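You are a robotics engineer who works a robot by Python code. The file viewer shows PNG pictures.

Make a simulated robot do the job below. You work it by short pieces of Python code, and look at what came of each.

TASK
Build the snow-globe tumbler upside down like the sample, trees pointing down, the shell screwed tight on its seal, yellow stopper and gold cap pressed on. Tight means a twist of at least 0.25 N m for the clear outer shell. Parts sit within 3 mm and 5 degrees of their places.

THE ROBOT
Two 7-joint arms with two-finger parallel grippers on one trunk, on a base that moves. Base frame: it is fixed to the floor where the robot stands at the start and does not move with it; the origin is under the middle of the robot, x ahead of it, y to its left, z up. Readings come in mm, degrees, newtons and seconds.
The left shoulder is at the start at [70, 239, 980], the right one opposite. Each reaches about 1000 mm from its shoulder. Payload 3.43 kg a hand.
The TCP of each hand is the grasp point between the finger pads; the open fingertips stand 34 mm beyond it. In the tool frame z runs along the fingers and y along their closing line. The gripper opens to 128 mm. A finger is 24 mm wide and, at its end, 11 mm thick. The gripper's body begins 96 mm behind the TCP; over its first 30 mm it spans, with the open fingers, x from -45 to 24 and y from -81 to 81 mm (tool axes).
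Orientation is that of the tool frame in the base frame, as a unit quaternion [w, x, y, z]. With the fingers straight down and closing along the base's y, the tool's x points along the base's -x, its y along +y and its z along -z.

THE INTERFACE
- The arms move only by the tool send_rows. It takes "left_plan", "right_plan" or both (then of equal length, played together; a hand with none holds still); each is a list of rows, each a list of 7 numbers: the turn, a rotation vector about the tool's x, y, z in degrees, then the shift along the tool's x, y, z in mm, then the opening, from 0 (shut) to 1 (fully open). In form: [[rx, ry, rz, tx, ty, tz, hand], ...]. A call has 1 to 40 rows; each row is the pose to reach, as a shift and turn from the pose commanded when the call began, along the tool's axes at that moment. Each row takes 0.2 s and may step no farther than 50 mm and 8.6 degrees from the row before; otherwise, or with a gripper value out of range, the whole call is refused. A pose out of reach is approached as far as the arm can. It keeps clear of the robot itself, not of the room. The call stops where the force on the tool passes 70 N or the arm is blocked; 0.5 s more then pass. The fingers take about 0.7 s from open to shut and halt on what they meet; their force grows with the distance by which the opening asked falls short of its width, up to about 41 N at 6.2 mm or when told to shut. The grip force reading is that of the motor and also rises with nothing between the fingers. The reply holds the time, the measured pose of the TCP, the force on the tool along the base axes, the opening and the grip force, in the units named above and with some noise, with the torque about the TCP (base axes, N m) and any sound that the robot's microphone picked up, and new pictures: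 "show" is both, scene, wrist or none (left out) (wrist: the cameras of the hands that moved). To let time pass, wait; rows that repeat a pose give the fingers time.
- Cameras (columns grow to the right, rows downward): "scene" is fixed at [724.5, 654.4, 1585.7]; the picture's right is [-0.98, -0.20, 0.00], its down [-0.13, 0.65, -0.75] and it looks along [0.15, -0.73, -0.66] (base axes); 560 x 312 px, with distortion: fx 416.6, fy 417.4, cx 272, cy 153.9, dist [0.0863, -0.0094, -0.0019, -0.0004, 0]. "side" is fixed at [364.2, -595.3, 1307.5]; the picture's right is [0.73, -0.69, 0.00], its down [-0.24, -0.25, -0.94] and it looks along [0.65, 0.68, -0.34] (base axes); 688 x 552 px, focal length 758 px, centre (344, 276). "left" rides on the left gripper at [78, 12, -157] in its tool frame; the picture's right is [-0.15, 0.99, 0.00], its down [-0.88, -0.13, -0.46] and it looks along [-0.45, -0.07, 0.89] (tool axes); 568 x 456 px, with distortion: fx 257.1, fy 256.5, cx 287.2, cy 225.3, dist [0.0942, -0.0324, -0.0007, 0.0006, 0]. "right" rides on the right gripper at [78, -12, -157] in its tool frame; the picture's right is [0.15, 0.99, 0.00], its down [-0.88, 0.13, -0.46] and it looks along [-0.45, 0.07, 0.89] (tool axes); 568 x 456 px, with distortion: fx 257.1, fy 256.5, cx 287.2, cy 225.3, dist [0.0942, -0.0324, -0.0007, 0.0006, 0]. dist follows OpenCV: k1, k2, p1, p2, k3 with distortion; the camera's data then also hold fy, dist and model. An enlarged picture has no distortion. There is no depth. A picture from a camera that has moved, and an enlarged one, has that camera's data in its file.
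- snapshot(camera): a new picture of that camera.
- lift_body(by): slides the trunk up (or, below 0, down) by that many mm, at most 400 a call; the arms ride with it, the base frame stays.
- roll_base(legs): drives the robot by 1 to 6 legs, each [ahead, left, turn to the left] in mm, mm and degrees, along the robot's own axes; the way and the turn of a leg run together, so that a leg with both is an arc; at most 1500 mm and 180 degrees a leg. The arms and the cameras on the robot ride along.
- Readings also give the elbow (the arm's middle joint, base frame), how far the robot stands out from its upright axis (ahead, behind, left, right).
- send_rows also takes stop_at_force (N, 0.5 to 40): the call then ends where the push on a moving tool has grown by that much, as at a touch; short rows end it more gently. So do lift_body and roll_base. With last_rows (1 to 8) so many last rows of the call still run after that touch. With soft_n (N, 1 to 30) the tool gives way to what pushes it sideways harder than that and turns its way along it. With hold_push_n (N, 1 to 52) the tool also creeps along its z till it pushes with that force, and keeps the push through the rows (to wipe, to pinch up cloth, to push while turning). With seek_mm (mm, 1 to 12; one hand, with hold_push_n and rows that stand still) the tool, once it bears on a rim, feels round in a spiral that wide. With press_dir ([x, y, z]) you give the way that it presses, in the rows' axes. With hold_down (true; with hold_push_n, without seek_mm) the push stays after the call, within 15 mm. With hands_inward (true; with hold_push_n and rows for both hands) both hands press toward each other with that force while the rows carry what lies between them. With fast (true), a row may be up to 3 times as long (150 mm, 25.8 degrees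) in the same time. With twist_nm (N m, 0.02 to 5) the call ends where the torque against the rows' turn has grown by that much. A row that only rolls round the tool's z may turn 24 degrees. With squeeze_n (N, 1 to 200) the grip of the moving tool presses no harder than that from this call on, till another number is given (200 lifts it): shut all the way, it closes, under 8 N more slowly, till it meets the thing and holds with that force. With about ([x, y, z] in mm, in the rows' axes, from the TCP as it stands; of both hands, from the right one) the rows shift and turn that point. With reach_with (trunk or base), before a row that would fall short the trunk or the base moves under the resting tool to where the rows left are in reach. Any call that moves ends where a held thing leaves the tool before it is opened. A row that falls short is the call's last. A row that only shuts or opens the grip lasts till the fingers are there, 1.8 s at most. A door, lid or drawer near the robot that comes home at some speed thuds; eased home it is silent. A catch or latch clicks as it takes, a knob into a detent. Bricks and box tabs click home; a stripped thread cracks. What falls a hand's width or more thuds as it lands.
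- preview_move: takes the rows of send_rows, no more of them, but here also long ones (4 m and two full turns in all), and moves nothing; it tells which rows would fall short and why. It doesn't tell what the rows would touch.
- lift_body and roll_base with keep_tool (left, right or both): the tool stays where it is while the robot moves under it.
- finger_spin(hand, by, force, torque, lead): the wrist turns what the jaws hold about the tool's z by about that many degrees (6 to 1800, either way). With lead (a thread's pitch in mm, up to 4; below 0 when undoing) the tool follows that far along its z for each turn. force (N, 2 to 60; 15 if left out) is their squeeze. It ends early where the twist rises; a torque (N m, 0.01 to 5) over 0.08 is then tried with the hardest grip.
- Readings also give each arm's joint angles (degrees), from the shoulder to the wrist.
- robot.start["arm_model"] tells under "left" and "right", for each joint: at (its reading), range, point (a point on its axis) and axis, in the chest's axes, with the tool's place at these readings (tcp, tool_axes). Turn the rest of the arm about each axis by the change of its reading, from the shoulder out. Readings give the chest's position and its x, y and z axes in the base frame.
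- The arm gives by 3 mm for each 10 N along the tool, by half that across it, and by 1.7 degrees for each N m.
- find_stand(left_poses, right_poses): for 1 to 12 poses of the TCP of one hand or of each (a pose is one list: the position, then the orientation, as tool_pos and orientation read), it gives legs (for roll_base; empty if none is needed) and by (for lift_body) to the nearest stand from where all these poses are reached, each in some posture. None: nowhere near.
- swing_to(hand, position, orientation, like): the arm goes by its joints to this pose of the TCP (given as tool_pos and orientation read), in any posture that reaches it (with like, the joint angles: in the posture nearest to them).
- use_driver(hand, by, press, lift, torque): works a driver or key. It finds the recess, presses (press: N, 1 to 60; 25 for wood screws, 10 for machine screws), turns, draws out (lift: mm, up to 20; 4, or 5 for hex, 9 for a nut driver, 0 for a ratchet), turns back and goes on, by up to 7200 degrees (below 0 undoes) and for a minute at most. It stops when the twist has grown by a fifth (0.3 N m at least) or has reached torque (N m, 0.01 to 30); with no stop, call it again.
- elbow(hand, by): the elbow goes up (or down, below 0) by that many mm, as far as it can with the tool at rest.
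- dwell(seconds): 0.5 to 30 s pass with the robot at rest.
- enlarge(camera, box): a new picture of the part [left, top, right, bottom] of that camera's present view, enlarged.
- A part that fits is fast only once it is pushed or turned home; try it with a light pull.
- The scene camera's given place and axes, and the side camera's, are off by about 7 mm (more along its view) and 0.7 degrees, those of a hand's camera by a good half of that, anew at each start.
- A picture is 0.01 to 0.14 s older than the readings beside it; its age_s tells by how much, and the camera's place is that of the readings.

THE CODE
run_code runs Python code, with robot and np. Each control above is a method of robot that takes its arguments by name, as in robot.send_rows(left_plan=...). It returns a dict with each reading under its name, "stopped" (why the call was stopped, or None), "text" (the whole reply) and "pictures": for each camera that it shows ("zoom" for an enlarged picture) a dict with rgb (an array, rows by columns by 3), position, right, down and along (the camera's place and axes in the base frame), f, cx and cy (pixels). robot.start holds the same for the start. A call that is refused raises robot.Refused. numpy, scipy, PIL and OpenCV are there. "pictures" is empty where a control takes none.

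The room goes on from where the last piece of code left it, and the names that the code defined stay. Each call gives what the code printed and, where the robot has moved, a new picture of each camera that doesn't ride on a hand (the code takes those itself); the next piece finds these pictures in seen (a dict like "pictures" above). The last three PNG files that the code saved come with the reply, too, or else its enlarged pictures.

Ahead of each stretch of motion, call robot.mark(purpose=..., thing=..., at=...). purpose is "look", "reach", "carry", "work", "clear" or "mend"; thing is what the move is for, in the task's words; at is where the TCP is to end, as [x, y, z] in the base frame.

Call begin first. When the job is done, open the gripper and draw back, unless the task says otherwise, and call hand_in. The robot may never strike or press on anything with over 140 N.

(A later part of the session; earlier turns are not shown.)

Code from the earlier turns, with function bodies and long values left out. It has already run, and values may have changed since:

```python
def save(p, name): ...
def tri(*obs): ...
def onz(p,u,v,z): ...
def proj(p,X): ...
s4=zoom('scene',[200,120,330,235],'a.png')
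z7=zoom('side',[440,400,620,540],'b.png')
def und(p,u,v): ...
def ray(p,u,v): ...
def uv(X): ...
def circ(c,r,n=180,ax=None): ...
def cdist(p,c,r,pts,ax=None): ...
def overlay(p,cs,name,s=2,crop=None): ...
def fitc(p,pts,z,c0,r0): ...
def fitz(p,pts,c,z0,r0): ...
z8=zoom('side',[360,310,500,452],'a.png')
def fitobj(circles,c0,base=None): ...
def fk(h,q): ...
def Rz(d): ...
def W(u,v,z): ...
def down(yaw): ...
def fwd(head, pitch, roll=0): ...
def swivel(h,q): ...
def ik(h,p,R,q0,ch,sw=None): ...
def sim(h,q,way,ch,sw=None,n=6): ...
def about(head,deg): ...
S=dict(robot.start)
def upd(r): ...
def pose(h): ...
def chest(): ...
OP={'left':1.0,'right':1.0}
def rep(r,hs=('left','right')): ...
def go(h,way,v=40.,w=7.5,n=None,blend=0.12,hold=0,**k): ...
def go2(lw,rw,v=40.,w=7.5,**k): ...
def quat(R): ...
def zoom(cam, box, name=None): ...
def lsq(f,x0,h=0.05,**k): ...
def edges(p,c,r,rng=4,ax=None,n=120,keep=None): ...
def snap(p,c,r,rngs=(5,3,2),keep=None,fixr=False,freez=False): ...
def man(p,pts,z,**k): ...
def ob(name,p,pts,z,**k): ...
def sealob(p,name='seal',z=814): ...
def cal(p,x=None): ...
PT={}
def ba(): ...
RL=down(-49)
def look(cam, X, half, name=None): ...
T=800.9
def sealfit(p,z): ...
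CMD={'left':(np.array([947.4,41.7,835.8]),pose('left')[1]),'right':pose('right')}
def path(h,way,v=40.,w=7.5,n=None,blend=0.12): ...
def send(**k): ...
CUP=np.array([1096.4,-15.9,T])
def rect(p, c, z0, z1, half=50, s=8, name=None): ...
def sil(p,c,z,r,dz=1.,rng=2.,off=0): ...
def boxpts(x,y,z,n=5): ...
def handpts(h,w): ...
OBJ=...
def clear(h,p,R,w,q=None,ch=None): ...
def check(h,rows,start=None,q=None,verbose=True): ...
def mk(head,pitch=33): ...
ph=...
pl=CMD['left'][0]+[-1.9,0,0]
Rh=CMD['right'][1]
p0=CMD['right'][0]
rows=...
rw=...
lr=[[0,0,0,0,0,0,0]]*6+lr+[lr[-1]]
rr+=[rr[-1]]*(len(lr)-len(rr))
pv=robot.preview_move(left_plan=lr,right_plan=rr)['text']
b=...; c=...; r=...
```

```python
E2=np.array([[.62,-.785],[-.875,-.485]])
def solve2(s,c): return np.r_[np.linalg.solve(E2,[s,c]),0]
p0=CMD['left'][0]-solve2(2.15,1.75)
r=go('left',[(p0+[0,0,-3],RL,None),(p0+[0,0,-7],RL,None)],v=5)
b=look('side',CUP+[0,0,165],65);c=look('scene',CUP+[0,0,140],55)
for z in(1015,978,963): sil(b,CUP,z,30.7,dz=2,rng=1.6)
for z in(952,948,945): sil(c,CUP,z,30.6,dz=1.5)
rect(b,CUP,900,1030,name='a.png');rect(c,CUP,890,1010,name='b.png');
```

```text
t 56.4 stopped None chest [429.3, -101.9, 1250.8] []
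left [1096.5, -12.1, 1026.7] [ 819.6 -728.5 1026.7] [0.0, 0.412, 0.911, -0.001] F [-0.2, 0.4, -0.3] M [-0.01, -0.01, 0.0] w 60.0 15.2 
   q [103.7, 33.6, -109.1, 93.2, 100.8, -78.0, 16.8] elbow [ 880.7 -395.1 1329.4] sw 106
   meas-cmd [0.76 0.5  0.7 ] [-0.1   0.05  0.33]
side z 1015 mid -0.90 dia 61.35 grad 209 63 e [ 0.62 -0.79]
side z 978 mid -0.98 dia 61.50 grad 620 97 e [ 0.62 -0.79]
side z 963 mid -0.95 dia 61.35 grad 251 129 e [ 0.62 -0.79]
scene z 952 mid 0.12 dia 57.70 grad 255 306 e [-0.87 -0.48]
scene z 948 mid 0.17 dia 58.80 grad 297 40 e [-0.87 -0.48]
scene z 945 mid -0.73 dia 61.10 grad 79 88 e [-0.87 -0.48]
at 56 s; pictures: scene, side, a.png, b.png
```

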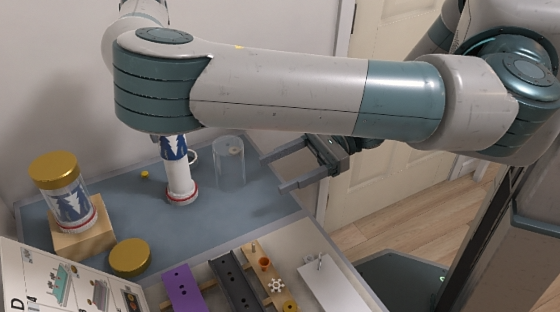

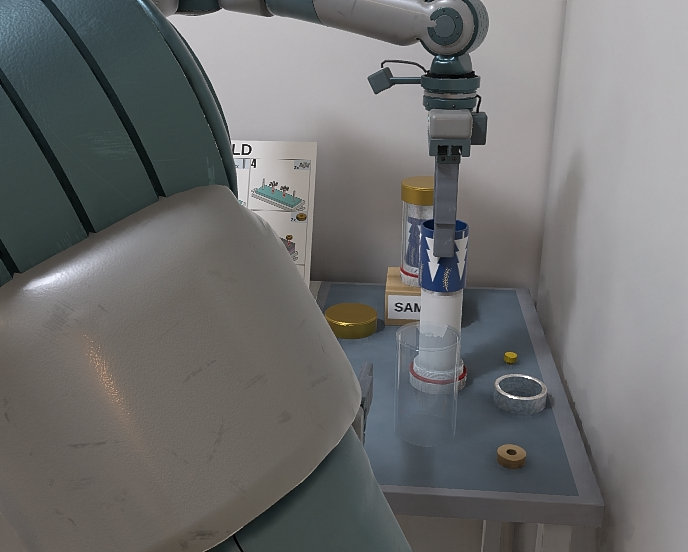

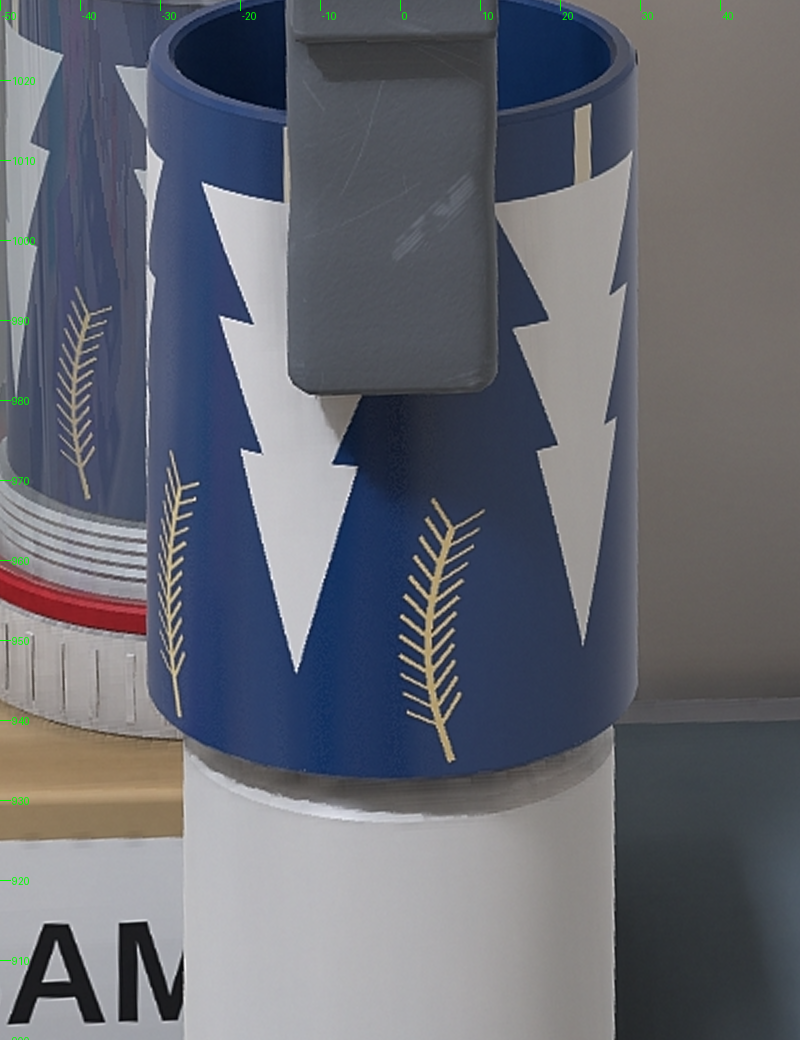

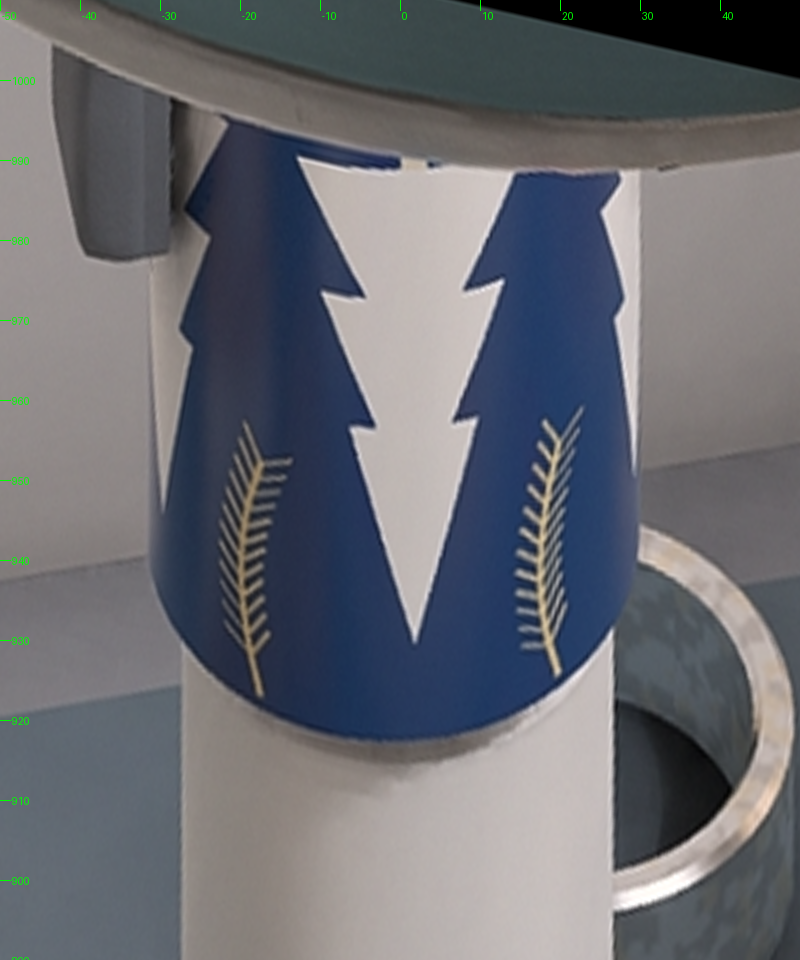

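```python
p0=CMD['left'][0]-0.8*solve2(-.85,-.45)
rows=path('left',[(p0+[0,0,-2],RL,None),([p0[0],p0[1],920],RL,None)],v=6,blend=.01)
for k in range(1,5): rows.append(rows[-1][:5]+[rows[-1][5]+1.7,0])
r=send(left_plan=rows,stop_at_force=5)
b=look('side',CUP+[0,0,70],85,'a.png');c=look('scene',CUP+[0,0,30],55,'b.png');a=look('left',CUP+[0,0,50],60,'c.png')
sil(b,CUP,T+16.5,38.4);sil(c,CUP,T+16.5,38.4);
```

```text
t 63.4 stopped stopped in row 24 (left hand): the force on the tool changed by as much as was asked; the commanded pose now lies on the row's line, as far along as the tool got chest [429.1, -102.1, 1248.7] []
left [1095.8, -13.8, 914.2] [ 818.  -729.3  914.2] [0.0, 0.412, 0.911, -0.001] F [0.0, 0.3, 0.3] M [0.02, -0.01, -0.03] w 60.0 14.9 
   q [94.3, 32.1, -112.2, 91.0, 93.4, -69.9, 17.8] elbow [ 880.9 -412.  1266.3] sw 108
side z 817.4 mid -0.00 dia 76.15 grad 66 65 e [ 0.62 -0.79]
scene z 817.4 mid -1.65 dia 76.55 grad 65 126 e [-0.87 -0.48]
at 63 s; pictures: scene, side, a.png, b.png, c.png
```

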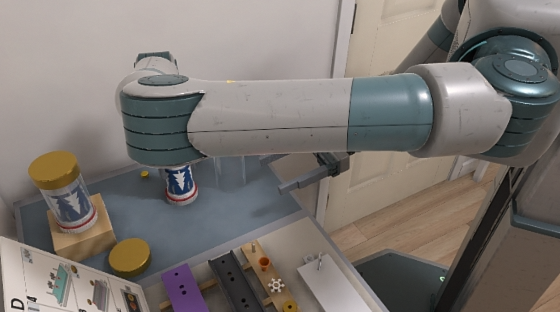

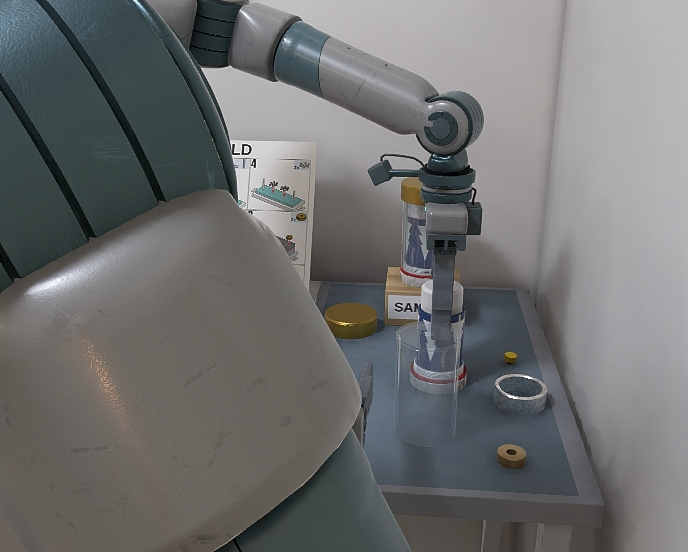

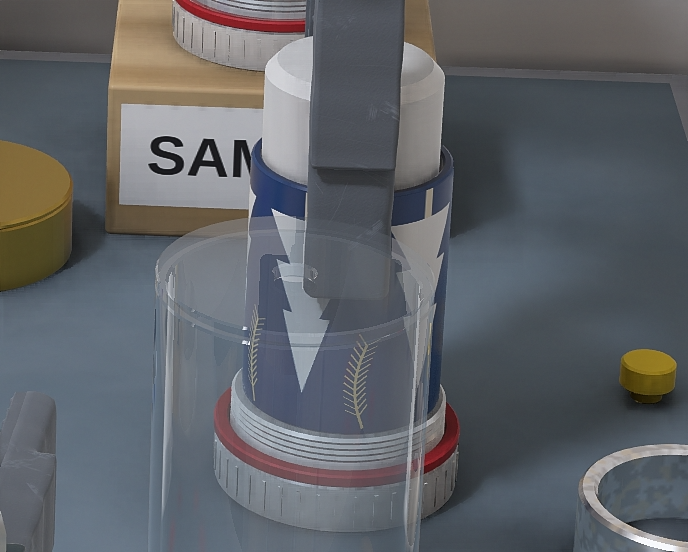

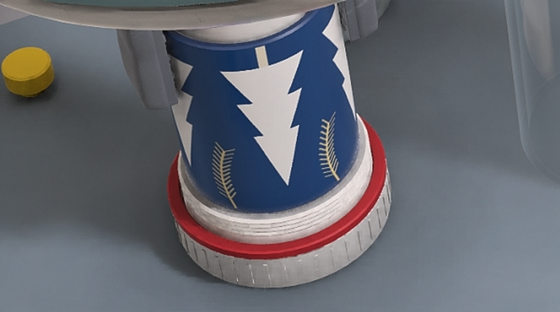

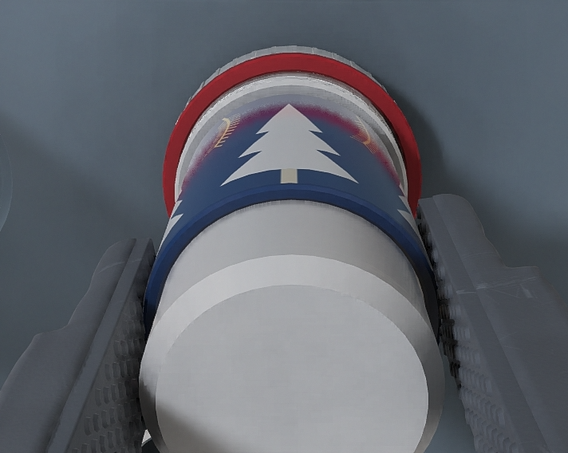

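```python
print('table corner',uv(tri((cal(z7),628,409),(cal(s4),220,23))[0]))
RG=PT['ring'].copy();CMD['left']=(np.array([p0[0],p0[1],914.2]),RL);p1=CMD['left'][0]
OP['left']=84/128
rows=[[0,0,0,0,0,0,84/128]]+path('left',[(p1+[0,0,80],RL,None),([RG[0],RG[1],990],RL,88/128),([RG[0],RG[1],872],RL,None)],v=32,blend=.08)
OBJ['cup']=(CUP,31,T+141);check('left',rows);pv=robot.preview_move(left_plan=rows)['text'];print(pv)
if pv.startswith('every'):
    robot.mark(purpose='reach',thing='silver ring',at=[RG[0],RG[1],T+38])
    r=send(left_plan=rows)
    a=look('left',RG,55,'a.png');b=look('side',RG,55,'b.png')
    print(snap(cal(a),RG,27.3,rngs=(12,6,3,2)),snap(cal(b),RG,27.3,rngs=(4,2)))
```

```text
table corner [ 567.9 -897.9  801.4]
{'cup': 10, 'collar': 49, 'shell': 27, 'ring': 16, 'stopper': 50, 'table': 37, 'wall': 25} q [  88.   16. -111.   71.   96.  -69.   15.] err 0.0 sw 108 el [ 818.7 -521.3 1224.7]
every row is in reach
t 67.2 stopped None chest [428.9, -102.3, 1248.8] []
left [1130.2, -124.5, 870.7] [ 771.3 -835.4  870.7] [-0.001, 0.412, 0.911, 0.001] F [0.1, -0.1, -0.4] M [0.0, 0.0, -0.01] w 87.1 0.1 
   q [88.8, 15.9, -111.1, 72.1, 95.4, -69.4, 15.6] elbow [ 820.8 -521.7 1228.4] sw 108
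   meas-cmd [ 0.22 -0.09 -1.3 ] [0.15 0.06 0.33]
(array([1129.62, -123.88,  824.54]), np.float64(27.06998739542444), np.float64(0.013187617043367244), 119) (array([1129.83, -124.57,  824.54]), np.float64(27.31897970801709), np.float64(0.22752984055807676), 79)
at 67 s; pictures: scene, side, a.png, b.png
```

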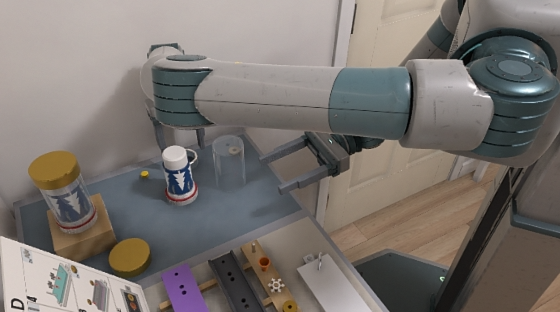

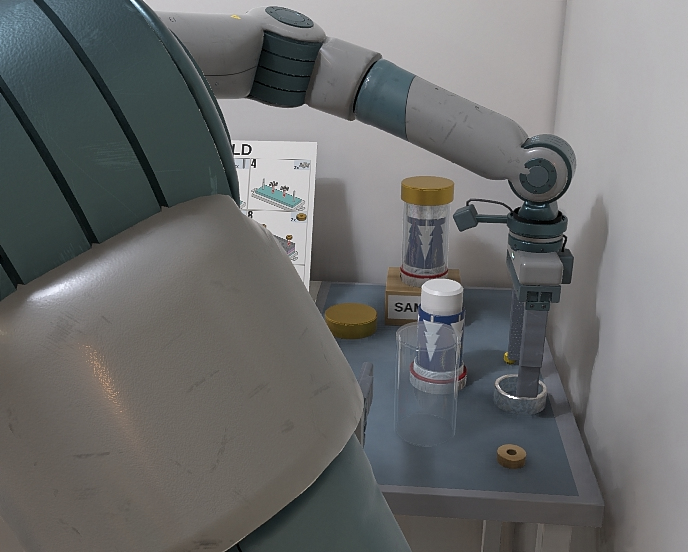

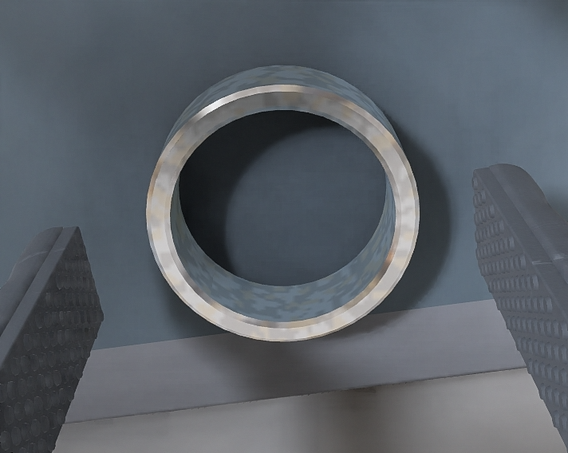

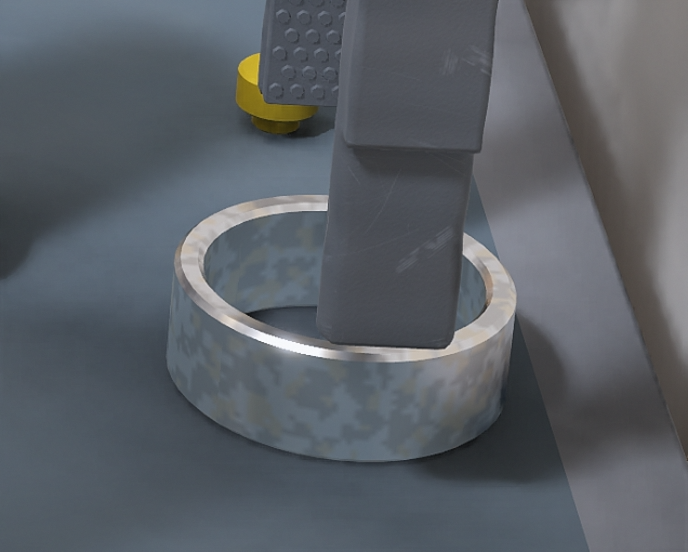

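```python
b=look('side',CUP+[0,0,120],50);c=look('scene',CUP+[0,0,120],50)
sb=sil(b,CUP,928,27,dz=3)[0];scn=sil(c,CUP,931,27,dz=2,off=-1)[0];CUP2=CUP+solve2(sb,scn);print(CUP2)
r=go('left',[([RG[0]-.3,RG[1]+.3,T+40],RL,80/128)],v=14)
a=look('left',RG,55,'a.png');s_=snap(cal(a),RG,27.3,rngs=(12,6,3,2));print(s_)
if np.linalg.norm(s_[0][:2]-pose('left')[0][:2])<3 and s_[2]<.3:
    r=send(left_plan=[[0,0,0,0,0,0,0]],squeeze_n=18);dz=pose('left')[0][2]-T
    if 62<S['left_grip_width']<68:
        robot.mark(purpose='carry',thing='silver ring',at=[CUP2[0],CUP2[1],T+109+dz])
        p1=CMD['left'][0];pt_=np.array([CUP2[0]-1.2,CUP2[1]+.8,946+dz])
        r=go('left',[([p1[0],p1[1],1005],RL,None),(pt_+[0,0,19],RL,None),(pt_,RL,None)],v=28,blend=.06,hold=1)
        b=look('side',CUP+[0,0,145],55);c=look('scene',CUP+[0,0,140],55);a=look('left',CUP+[0,0,150],50,'c.png')
        for z in(962,955,950): sil(b,CUP2,z,33.2,dz=1.5,rng=3);sil(c,CUP2,z,33.2,dz=1.5,rng=3)
        rect(b,CUP2,900,990,name='a.png');rect(c,CUP2,890,1000,name='b.png');
```

```text
side z 928 mid 0.12 dia 53.80 grad 437 370 e [ 0.62 -0.79]
scene z 931 mid -1.03 dia 54.00 grad 179 429 e [-0.87 -0.48]
[1097.28  -15.37  800.9 ]
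t 68.6 stopped None chest [428.9, -102.3, 1248.8] []
left [1129.6, -123.3, 841.9] [ 771.6 -834.1  841.9] [-0.002, 0.412, 0.911, 0.0] F [-0.5, 0.6, -0.6] M [0.0, -0.03, 0.0] w 80.4 0.0 
   q [86.0, 15.3, -111.2, 70.0, 94.0, -67.9, 14.9] elbow [ 815.6 -517.  1204.7] sw 108
   meas-cmd [-0.08  0.81  1.  ] [0.1  0.21 0.33]
(array([1129.59, -123.11,  824.54]), np.float64(26.955743640773882), np.float64(0.0176740222680538), 120)
t 70.4 stopped None chest [428.8, -102.3, 1248.8] []
left [1129.2, -122.7, 841.8] [ 771.7 -833.4  841.8] [-0.002, 0.412, 0.911, -0.002] F [0.5, -0.8, 1.1] M [0.02, 0.02, 0.0] w 65.2 15.9 
   q [85.9, 15.5, -111.1, 70.2, 93.9, -67.8, 14.8] elbow [ 818.  -517.7 1205.2] sw 107
   meas-cmd [-0.48  1.41  0.9 ] [-0.11  0.3   0.33]
t 73.9 stopped None chest [429.2, -100.6, 1248.6] []
left [1097.2, -12.5, 988.1] [ 819.9 -729.3  988.1] [-0.002, 0.412, 0.911, -0.002] F [0.6, -0.2, 0.5] M [0.02, 0.03, -0.02] w 65.2 15.5 
   q [100.0, 33.3, -109.4, 92.6, 98.0, -75.9, 17.1] elbow [ 884.4 -403.6 1304.4] sw 106
   meas-cmd [1.12 2.07 1.2 ] [-0.11  0.3   0.33]
side z 962 mid -0.73 dia 66.10 grad 199 180 e [ 0.62 -0.79]
scene z 962 mid 1.77 dia 64.20 grad 10 3 e [-0.87 -0.49]
side z 955 mid 0.12 dia 64.40 grad 67 289 e [ 0.62 -0.79]
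scene z 955 mid 2.55 dia 67.25 grad 86 13 e [-0.87 -0.49]
side z 950 mid 0.10 dia 64.45 grad 59 267 e [ 0.62 -0.79]
scene z 950 mid 1.17 dia 64.70 grad 93 15 e [-0.87 -0.49]
at 74 s; pictures: scene, side, c.png, a.png, b.png
```

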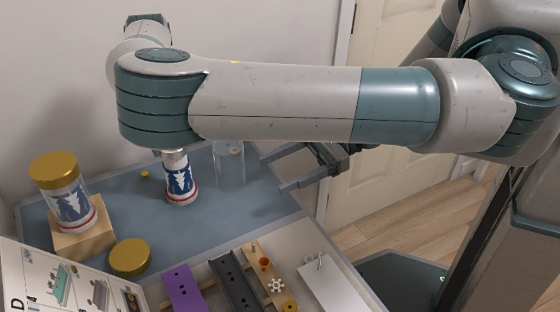

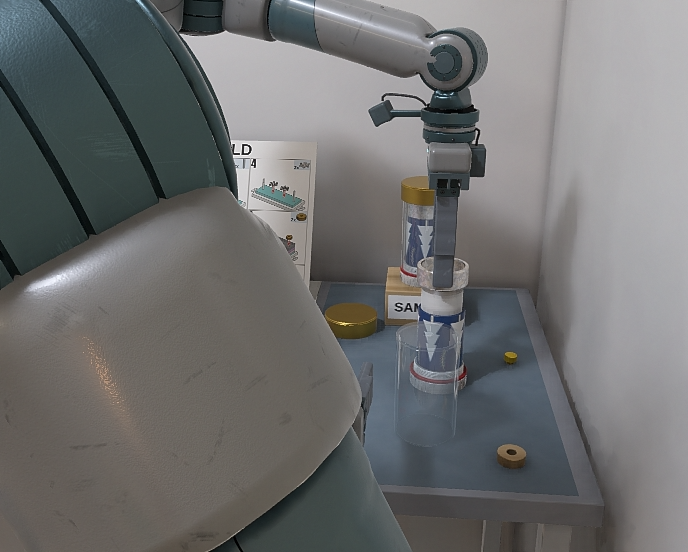

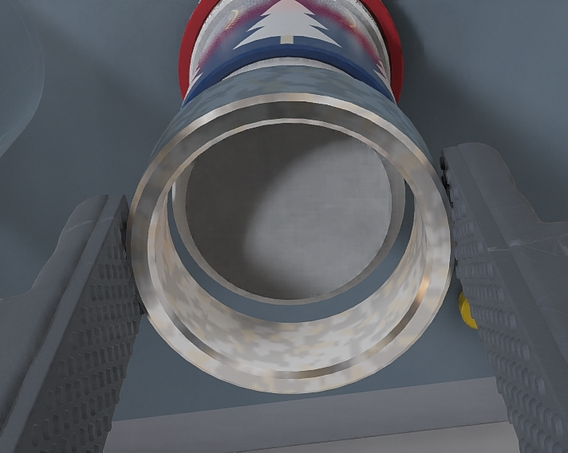

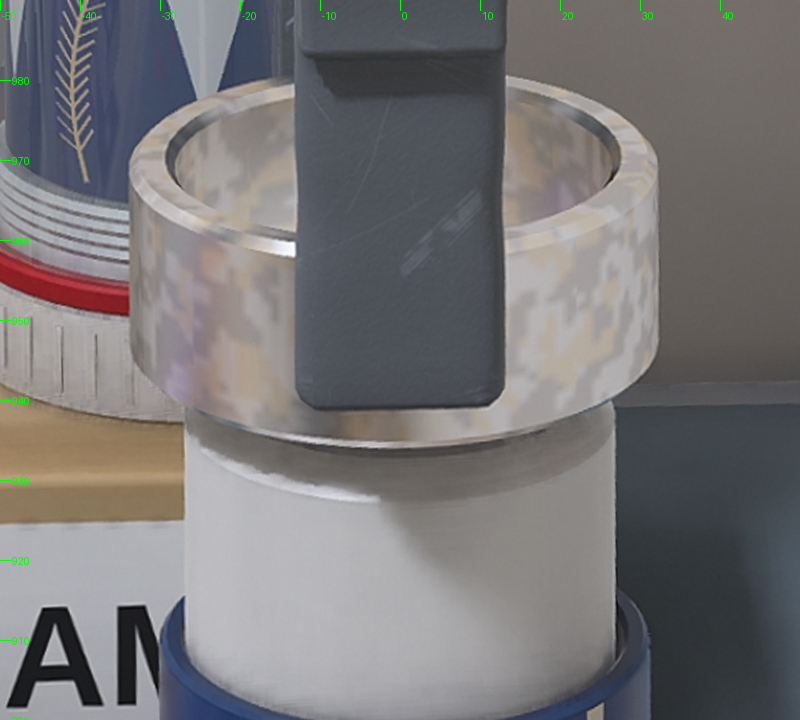

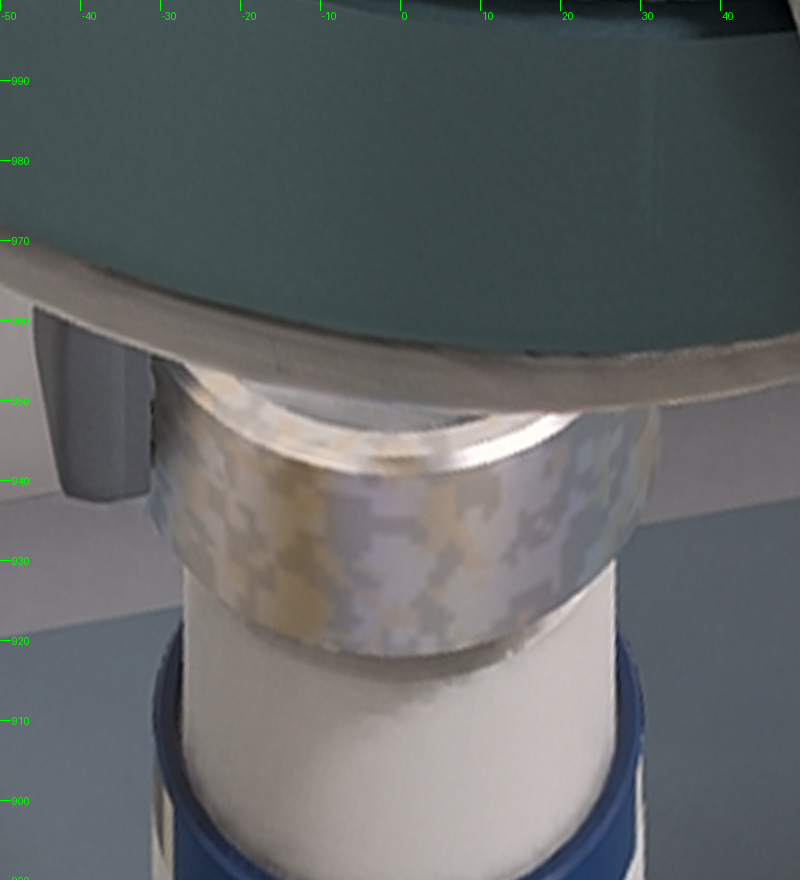

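```python
p0=CMD['left'][0]-0.8*solve2(-.73,-.55)
rows=path('left',[(p0+[0,0,-2],RL,None),([p0[0],p0[1],955],RL,None)],v=5,blend=.01)
for k in range(1,5): rows.append(rows[-1][:5]+[rows[-1][5]+1.7,0])
r=send(left_plan=rows,stop_at_force=5)
b=look('side',CUP+[0,0,80],85,'a.png');a=look('left',CUP+[0,0,110],60,'c.png')
sh=look('side',PT['shell']-[0,0,60],80,'b.png')
for z in(915,880,830): sil(sh,PT['shell'],z,37.3,dz=4,rng=2);sil(z8|{'cam':'side'},PT['shell'],z,37.3,dz=4,rng=2)
```

```text
t 77.3 stopped stopped in row 13 (left hand): the force on the tool changed by as much as was asked; the commanded pose now lies on the row's line, as far along as the tool got chest [429.1, -100.7, 1248.5] []
left [1097.5, -14.4, 952.6] [ 818.8 -730.9  952.6] [-0.002, 0.412, 0.911, -0.002] F [-1.1, -0.1, 0.8] M [0.04, 0.01, 0.0] w 65.2 14.8 
   q [96.7, 32.7, -109.8, 91.8, 95.3, -73.7, 17.6] elbow [ 880.2 -408.8 1283.4] sw 106
side z 915 mid 0.72 dia 74.40 grad 151 156 e [ 0.63 -0.77]
side z 915 mid 0.57 dia 73.30 grad 57 146 e [ 0.63 -0.77]
side z 880 mid -0.35 dia 73.25 grad 66 108 e [ 0.63 -0.77]
side z 880 mid -0.05 dia 73.75 grad 66 90 e [ 0.63 -0.77]
side z 830 mid 0.42 dia 74.50 grad 58 99 e [ 0.63 -0.77]
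side z 830 mid 0.47 dia 74.40 grad 37 54 e [ 0.63 -0.77]
at 77 s; pictures: scene, side, a.png, c.png, b.png
```

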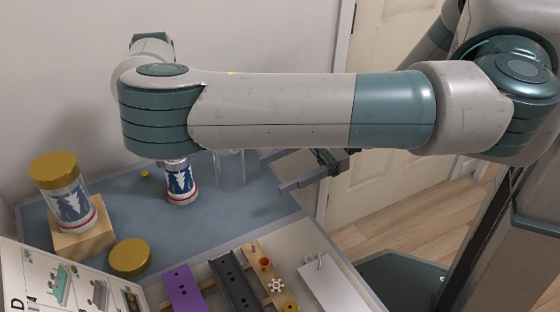

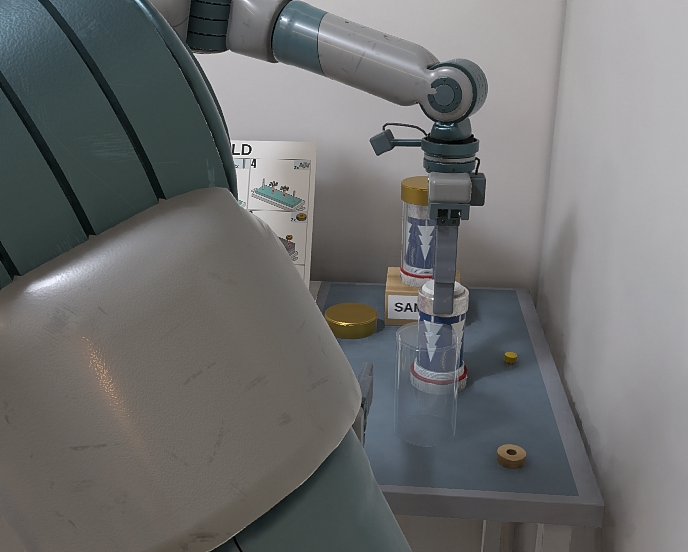

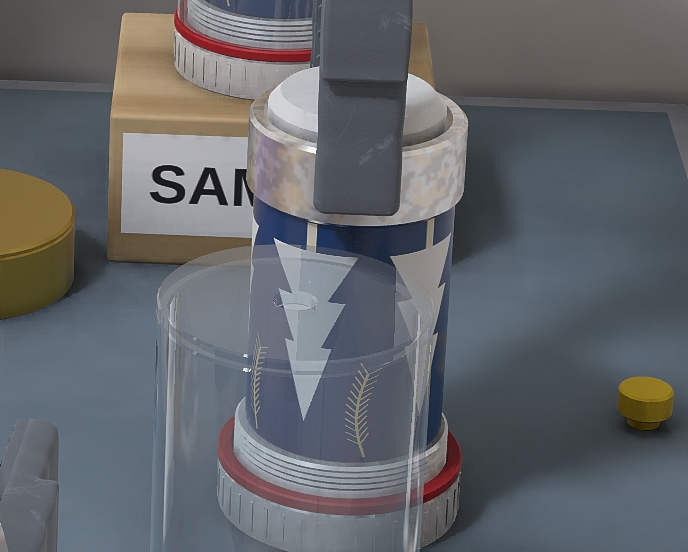

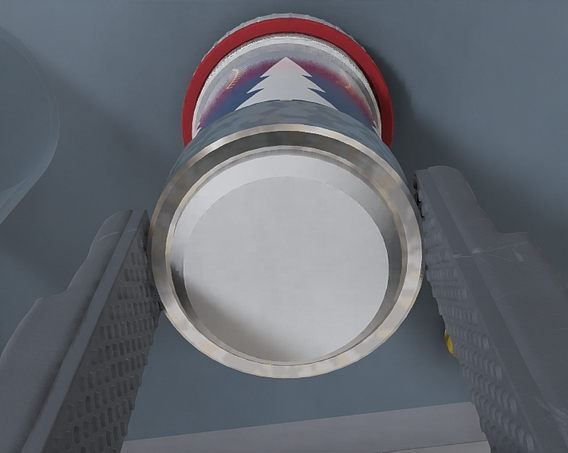

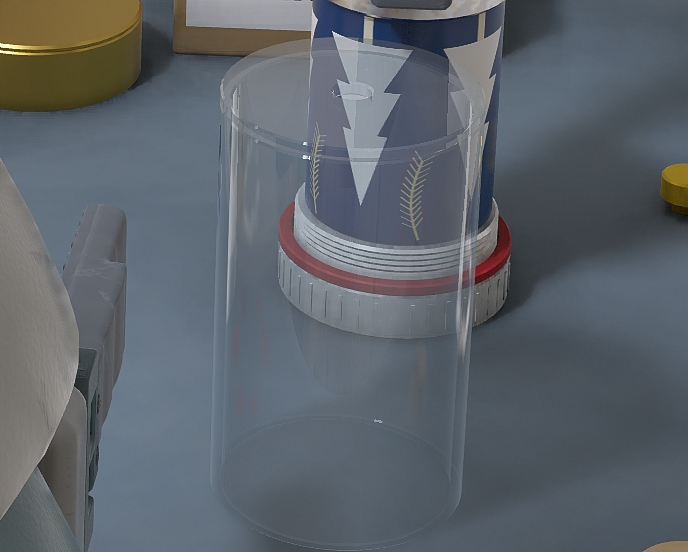

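```python
SH=PT['shell']+[.3,-.35,0];CMD['left']=(np.array([p0[0],p0[1],951.8]),RL);p1=CMD['left'][0]
del OBJ['ring'];OBJ['cup']=(CUP2,33.2,T+141)
OP['left']=86/128;RS=down(41)
rows=[[0,0,0,0,0,0,86/128]]+path('left',[(p1+[0,0,45],RL,None),([SH[0],SH[1],995],down(30),96/128),([SH[0],SH[1],975],RS,None)],v=28,w=8.4,blend=.06)
check('left',rows);pv=robot.preview_move(left_plan=rows)['text'];print(pv)
if pv.startswith('every'):
    robot.mark(purpose='reach',thing='clear outer shell',at=[SH[0],SH[1],920])
    r=send(left_plan=rows)
    a=look('left',SH,55,'a.png');b=look('side',SH,55,'b.png')
    print(snap(cal(a),SH,5.3,rngs=(12,6,3,2)),snap(cal(a),SH-[0,0,1],37.2,rngs=(12,6,3,2)))
    b=look('side',CUP+[0,0,120],50);c=look('scene',CUP+[0,0,80],70,'c.png')
    sil(b,CUP2,922,33,dz=3);sil(c,CUP2,T+17,38.4);sil(c,CUP2,T+8,38)
```

```text
{'cup': 9, 'collar': 87, 'shell': 15} q [ 102.   27. -113.  108.   96.  -70.  128.] err 0.0 sw 110 el [ 863.  -441.4 1321.8]
every row is in reach
t 81.4 stopped None chest [427.5, -101.7, 1250.2] []
left [992.5, -82.5, 975.2] [ 694.9 -713.4  975.2] [0.0, -0.349, 0.937, 0.002] F [-0.1, 0.4, -0.6] M [-0.02, 0.0, 0.02] w 95.1 0.0 
   q [102.5, 27.6, -112.6, 108.7, 95.4, -71.0, 127.8] elbow [ 864.1 -437.5 1320.7] sw 110
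   meas-cmd [ 1.03 -0.04  0.2 ] [ 0.21  0.08 -0.14]
(array([990.91, -83.  , 929.65]), np.float64(5.362931243090599), np.float64(0.18145031538297807), 93) (array([991.12, -82.92, 928.65]), np.float64(37.24350446805526), np.float64(0.5338627100822433), 108)
side z 922 mid 1.35 dia 66.25 grad 244 320 e [ 0.62 -0.79]
scene z 817.9 mid 0.40 dia 77.05 grad 63 132 e [-0.87 -0.49]
scene z 808.9 mid -0.03 dia 75.60 grad 77 261 e [-0.87 -0.49]
at 81 s; pictures: scene, side, a.png, b.png, c.png
```

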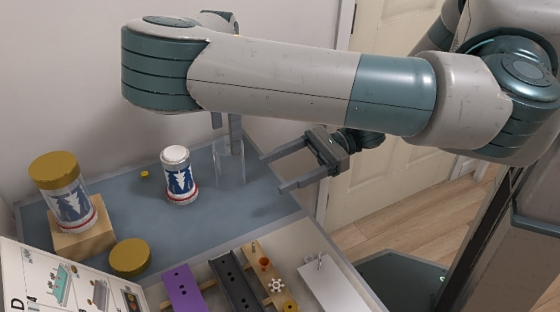

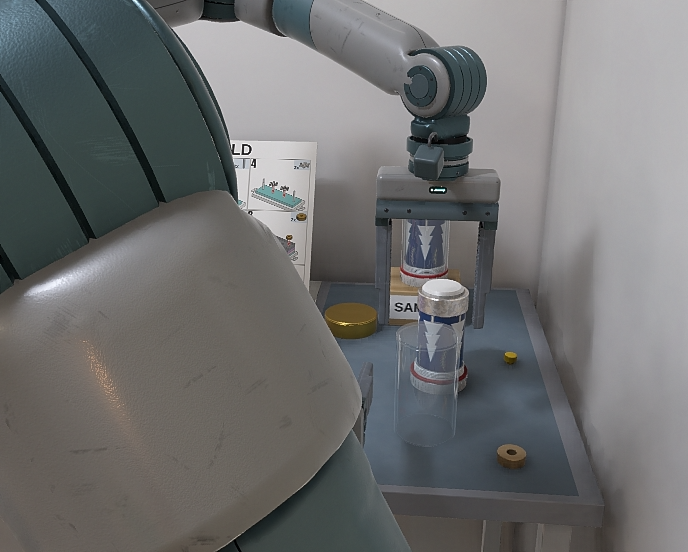

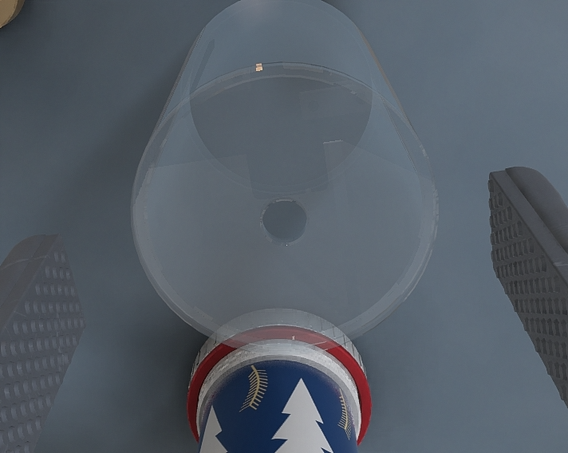

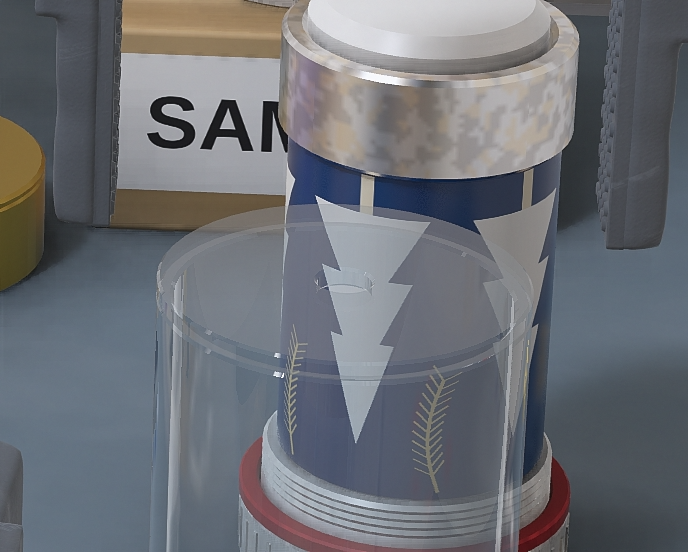

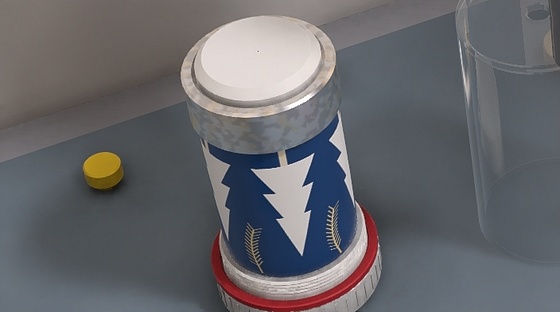

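```python
ct=snap(cal(c),[CUP2[0],CUP2[1],PT['cup2'][2]],23.5,rngs=(5,3,2));print(ct)
sb=sil(b,CUP2,922,33,dz=3)[0];scn=sil(c,CUP2,922,33,dz=3)[0];CUP3=CUP2+solve2(sb,scn);print(CUP3)
p1=CMD['left'][0]+[-1.3,-.45,0];p1[2]=919
r=go('left',[(p1+[0,0,40],RS,None),(p1,RS,88/128)],v=18)
a=look('left',SH,50,'a.png');s_=snap(cal(a),SH,5.3,rngs=(12,6,3,2));print(s_,snap(cal(a),SH-[0,0,1],37.2,rngs=(12,6,3,2)))
if np.linalg.norm(s_[0][:2]-pose('left')[0][:2])<3 and abs(s_[1]-5.3)<.5:
    r=send(left_plan=[[0,0,0,0,0,0,0]],squeeze_n=32);dzs=pose('left')[0][2]-T
    a=look('left',SH,50,'a.png');s_=snap(cal(a),SH,5.3,rngs=(12,6,3,2));tp,tR=pose('left');print(s_,tR.T@(s_[0]-tp),dzs)
    s_=snap(cal(a),SH-[0,0,1],37.2,rngs=(12,6,3,2));print(s_,tR.T@(s_[0]-tp))
```

```text
(array([1097.17,  -16.88,  942.17]), np.float64(23.519680185302228), np.float64(0.24642134034884994), 102)
side z 922 mid 1.35 dia 66.25 grad 244 320 e [ 0.62 -0.79]
scene z 922 mid -0.20 dia 64.25 grad 54 96 e [-0.87 -0.49]
[1098.1   -16.44  800.9 ]
t 82.9 stopped None chest [427.7, -102.2, 1249.7] []
left [991.0, -84.0, 919.5] [ 692.8 -713.6  919.5] [-0.002, -0.348, 0.937, -0.001] F [0.2, 0.3, -0.4] M [-0.03, 0.02, 0.03] w 88.3 0.1 
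   q [97.7, 26.6, -115.6, 107.5, 90.1, -66.7, 129.1] elbow [ 863.1 -447.  1289.7] sw 111
   meas-cmd [ 0.83 -1.09  0.5 ] [-0.19  0.17 -0.25]
(array([991.77, -83.27, 929.65]), np.float64(5.325598082352814), np.float64(0.17766531798229368), 98) (array([991.96, -83.32, 928.65]), np.float64(37.22338653675861), np.float64(0.5451294197682386), 91)
t 83.7 stopped None chest [427.7, -102.3, 1249.7] []
left [991.2, -84.2, 919.5] [ 692.8 -713.8  919.5] [-0.002, -0.351, 0.936, 0.0] F [-0.9, 0.6, 0.1] M [0.02, -0.02, -0.06] w 73.9 33.5 
   q [97.7, 26.6, -115.6, 107.4, 90.1, -66.8, 129.3] elbow [ 863.1 -447.  1289.7] sw 111
   meas-cmd [ 1.03 -1.29  0.5 ] [-0.08  0.21  0.11]
(array([992.21, -84.72, 929.65]), np.float64(5.335185479569662), np.float64(0.1663271263198657), 97) [ -0.38  -1.04 -10.15] 118.60000000000002
(array([992.73, -84.47, 928.65]), np.float64(36.99434250471812), np.float64(0.2979254511519028), 91) [-0.95 -1.2  -9.15]
at 84 s; pictures: scene, side, a.png
```

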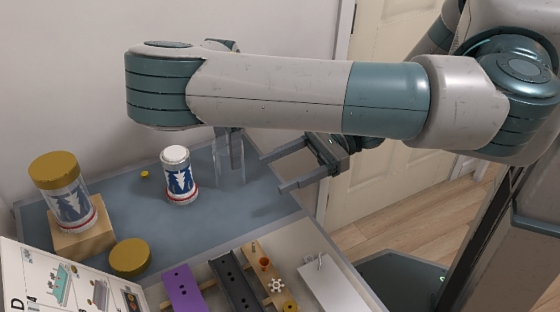

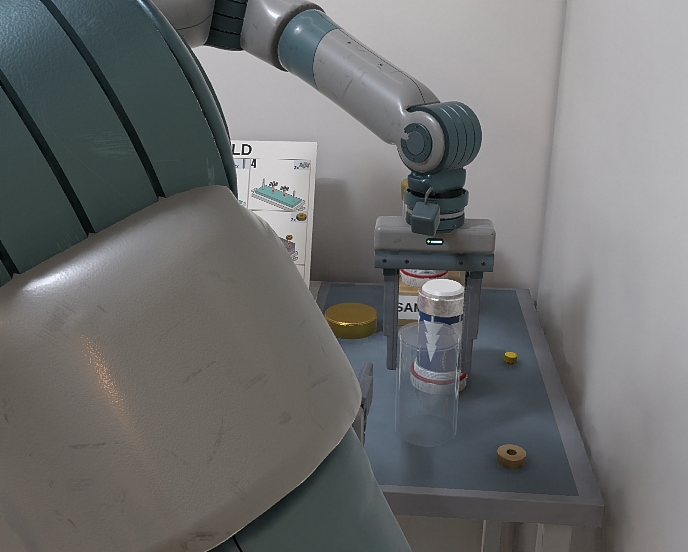

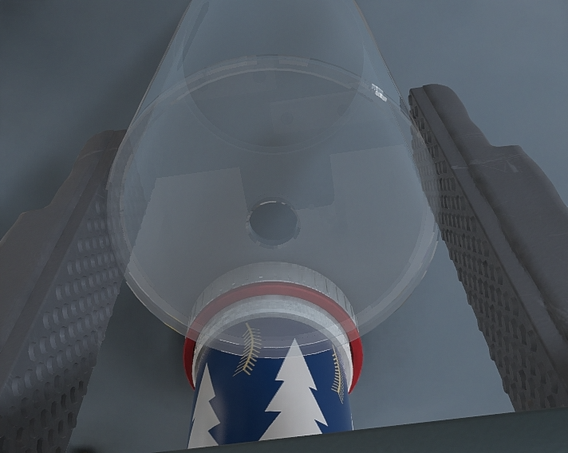

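```python
CUP3=np.array([1097.5,-16.8,T]);del OBJ['shell'];RS2=down(96)
p1=CMD['left'][0];pt_=np.array([CUP3[0],CUP3[1],1056])-RS2@np.array([-.6,-.8,0])-[.6,0,0]
way=[(p1+[0,0,40],RS,None),([p1[0],p1[1],1082],down(70),None),(pt_+[0,0,26],RS2,None),(pt_,RS2,None)]
pv=robot.preview_move(left_plan=path('left',way,v=28,blend=.06))['text'];print(pv)
if pv.startswith('every'):
    robot.mark(purpose='carry',thing='clear outer shell',at=[CUP3[0],CUP3[1],942])
    r=go('left',way,v=28,blend=.06,hold=1)
    b=look('side',CUP+[0,0,190],80);c=look('scene',CUP+[0,0,150],60);a=look('left',CUP+[0,0,140],50,'c.png')
    for z in(1010,990,970,950): sil(b,CUP3,z,37.2,dz=3,rng=3);sil(c,CUP3,z,37.2,dz=3,rng=3)
    rect(b,CUP3,900,1030,name='a.png');rect(c,CUP3,880,1020,name='b.png');
```

```text
every row is in reach
t 87.0 stopped None chest [428.1, -101.9, 1249.9] []
left [1097.6, -17.4, 1055.1] [ 817.  -733.2 1055.1] [0.0, 0.744, -0.668, -0.002] F [0.5, -0.1, -0.9] M [0.0, -0.01, -0.03] w 73.9 34.2 
   q [109.0, 31.7, -113.4, 91.9, 106.0, -76.9, 160.1] elbow [ 869.3 -402.7 1366.6] sw 110
   meas-cmd [ 1.43  0.08 -0.9 ] [0.15 0.17 0.16]
side z 1010 mid 0.75 dia 74.45 grad 344 205 e [ 0.62 -0.79]
scene z 1010 mid -0.28 dia 73.00 grad 124 18 e [-0.87 -0.48]
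side z 990 mid 0.62 dia 74.50 grad 329 209 e [ 0.62 -0.79]
scene z 990 mid 0.30 dia 74.15 grad 119 167 e [-0.87 -0.48]
side z 970 mid 0.55 dia 74.55 grad 252 204 e [ 0.62 -0.79]
scene z 970 mid 0.32 dia 74.30 grad 123 142 e [-0.87 -0.48]
side z 950 mid 0.95 dia 73.45 grad 159 197 e [ 0.62 -0.79]
scene z 950 mid -0.80 dia 72.05 grad 141 119 e [-0.87 -0.48]
at 87 s; pictures: scene, side, c.png, a.png, b.png
```

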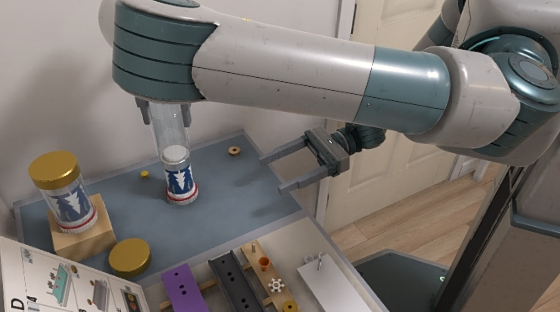

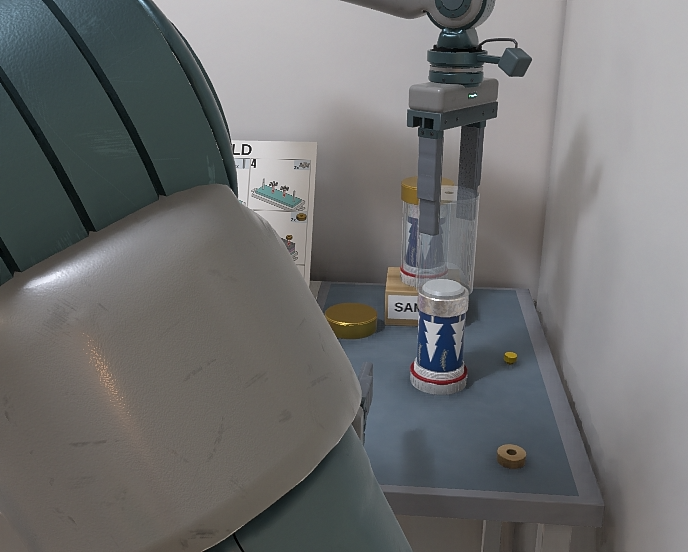

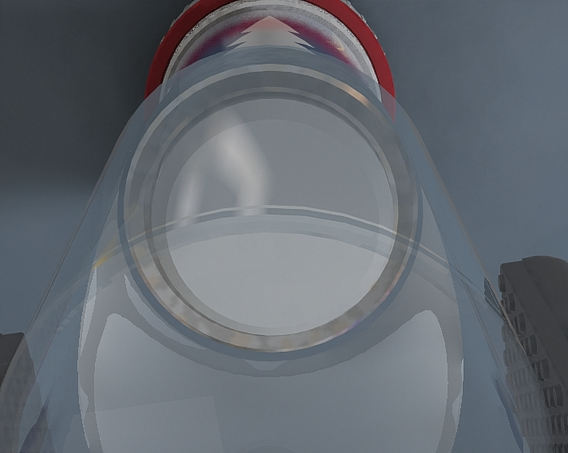

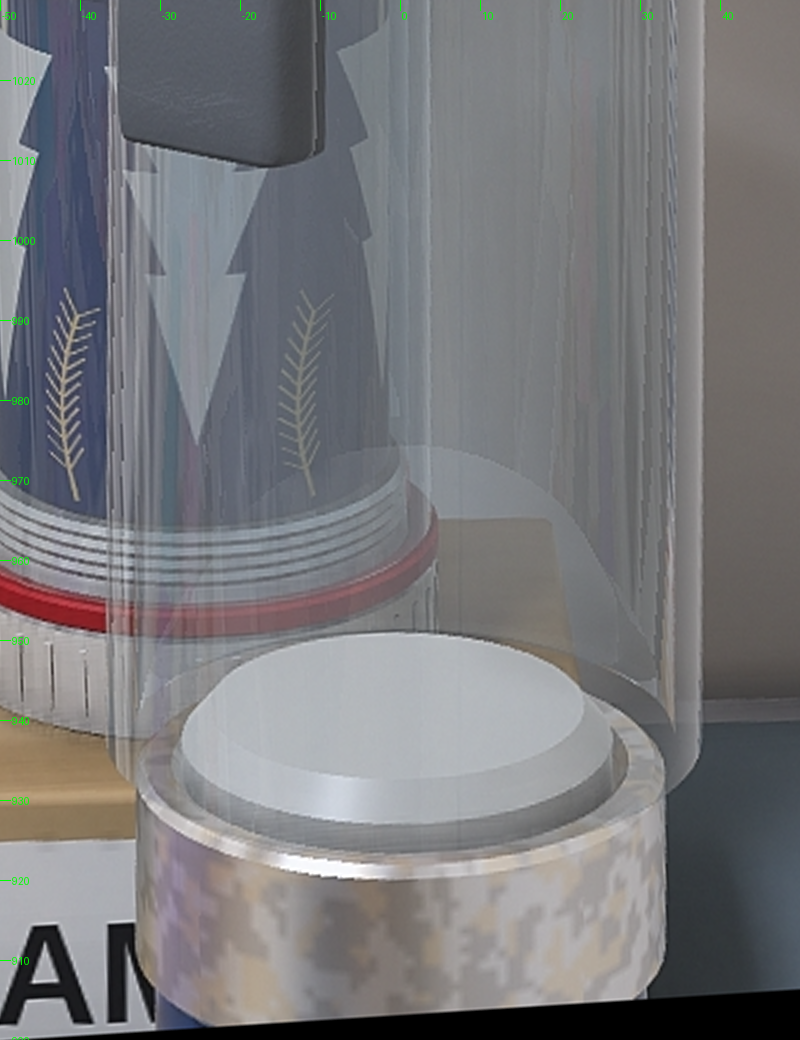

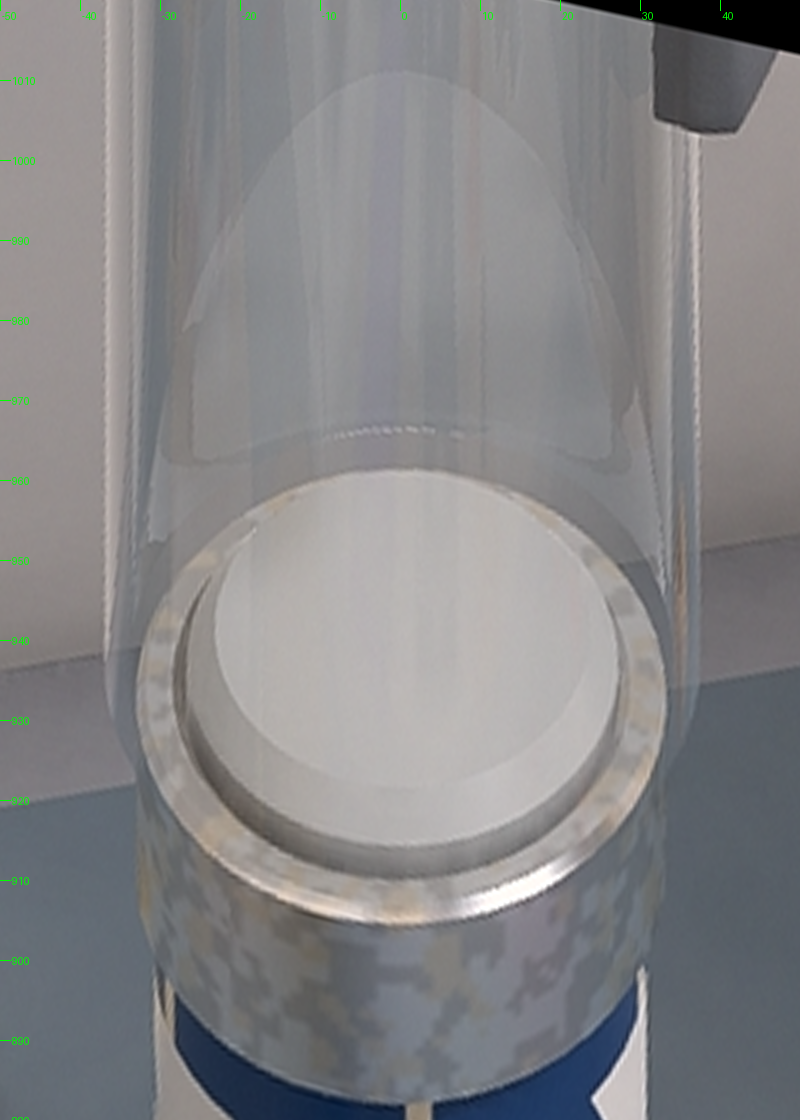

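```python
p0=CMD['left'][0]-solve2(.4,.1)
rows=path('left',[(p0+[0,0,-2],RS2,None),([p0[0],p0[1],953],RS2,None)],v=5.5,blend=.01)
for k in range(1,8): rows.append(rows[-1][:5]+[rows[-1][5]+2.0,0])
r=send(left_plan=rows,stop_at_force=5)
b=look('side',CUP+[0,0,80],85,'a.png');b2=look('side',CUP+[0,0,25],50);rect(b2,CUP3,785,860,name='b.png');a=look('right',CUP+[0,0,40],80,'c.png')
```

```text
t 93.7 stopped stopped in row 28 (left hand): the force on the tool changed by as much as was asked; the commanded pose now lies on the row's line, as far along as the tool got chest [429.5, -101.3, 1249.8] []
left [1096.1, -16.4, 943.5] [ 816.5 -731.5  943.5] [0.001, 0.744, -0.669, -0.001] F [-1.1, 1.1, 1.3] M [-0.04, 0.01, 0.01] w 73.9 33.9 
   q [100.4, 30.7, -117.6, 91.6, 98.9, -67.8, 162.2] elbow [ 874.3 -422.5 1308.6] sw 113
at 94 s; pictures: scene, side, a.png, b.png, c.png
```

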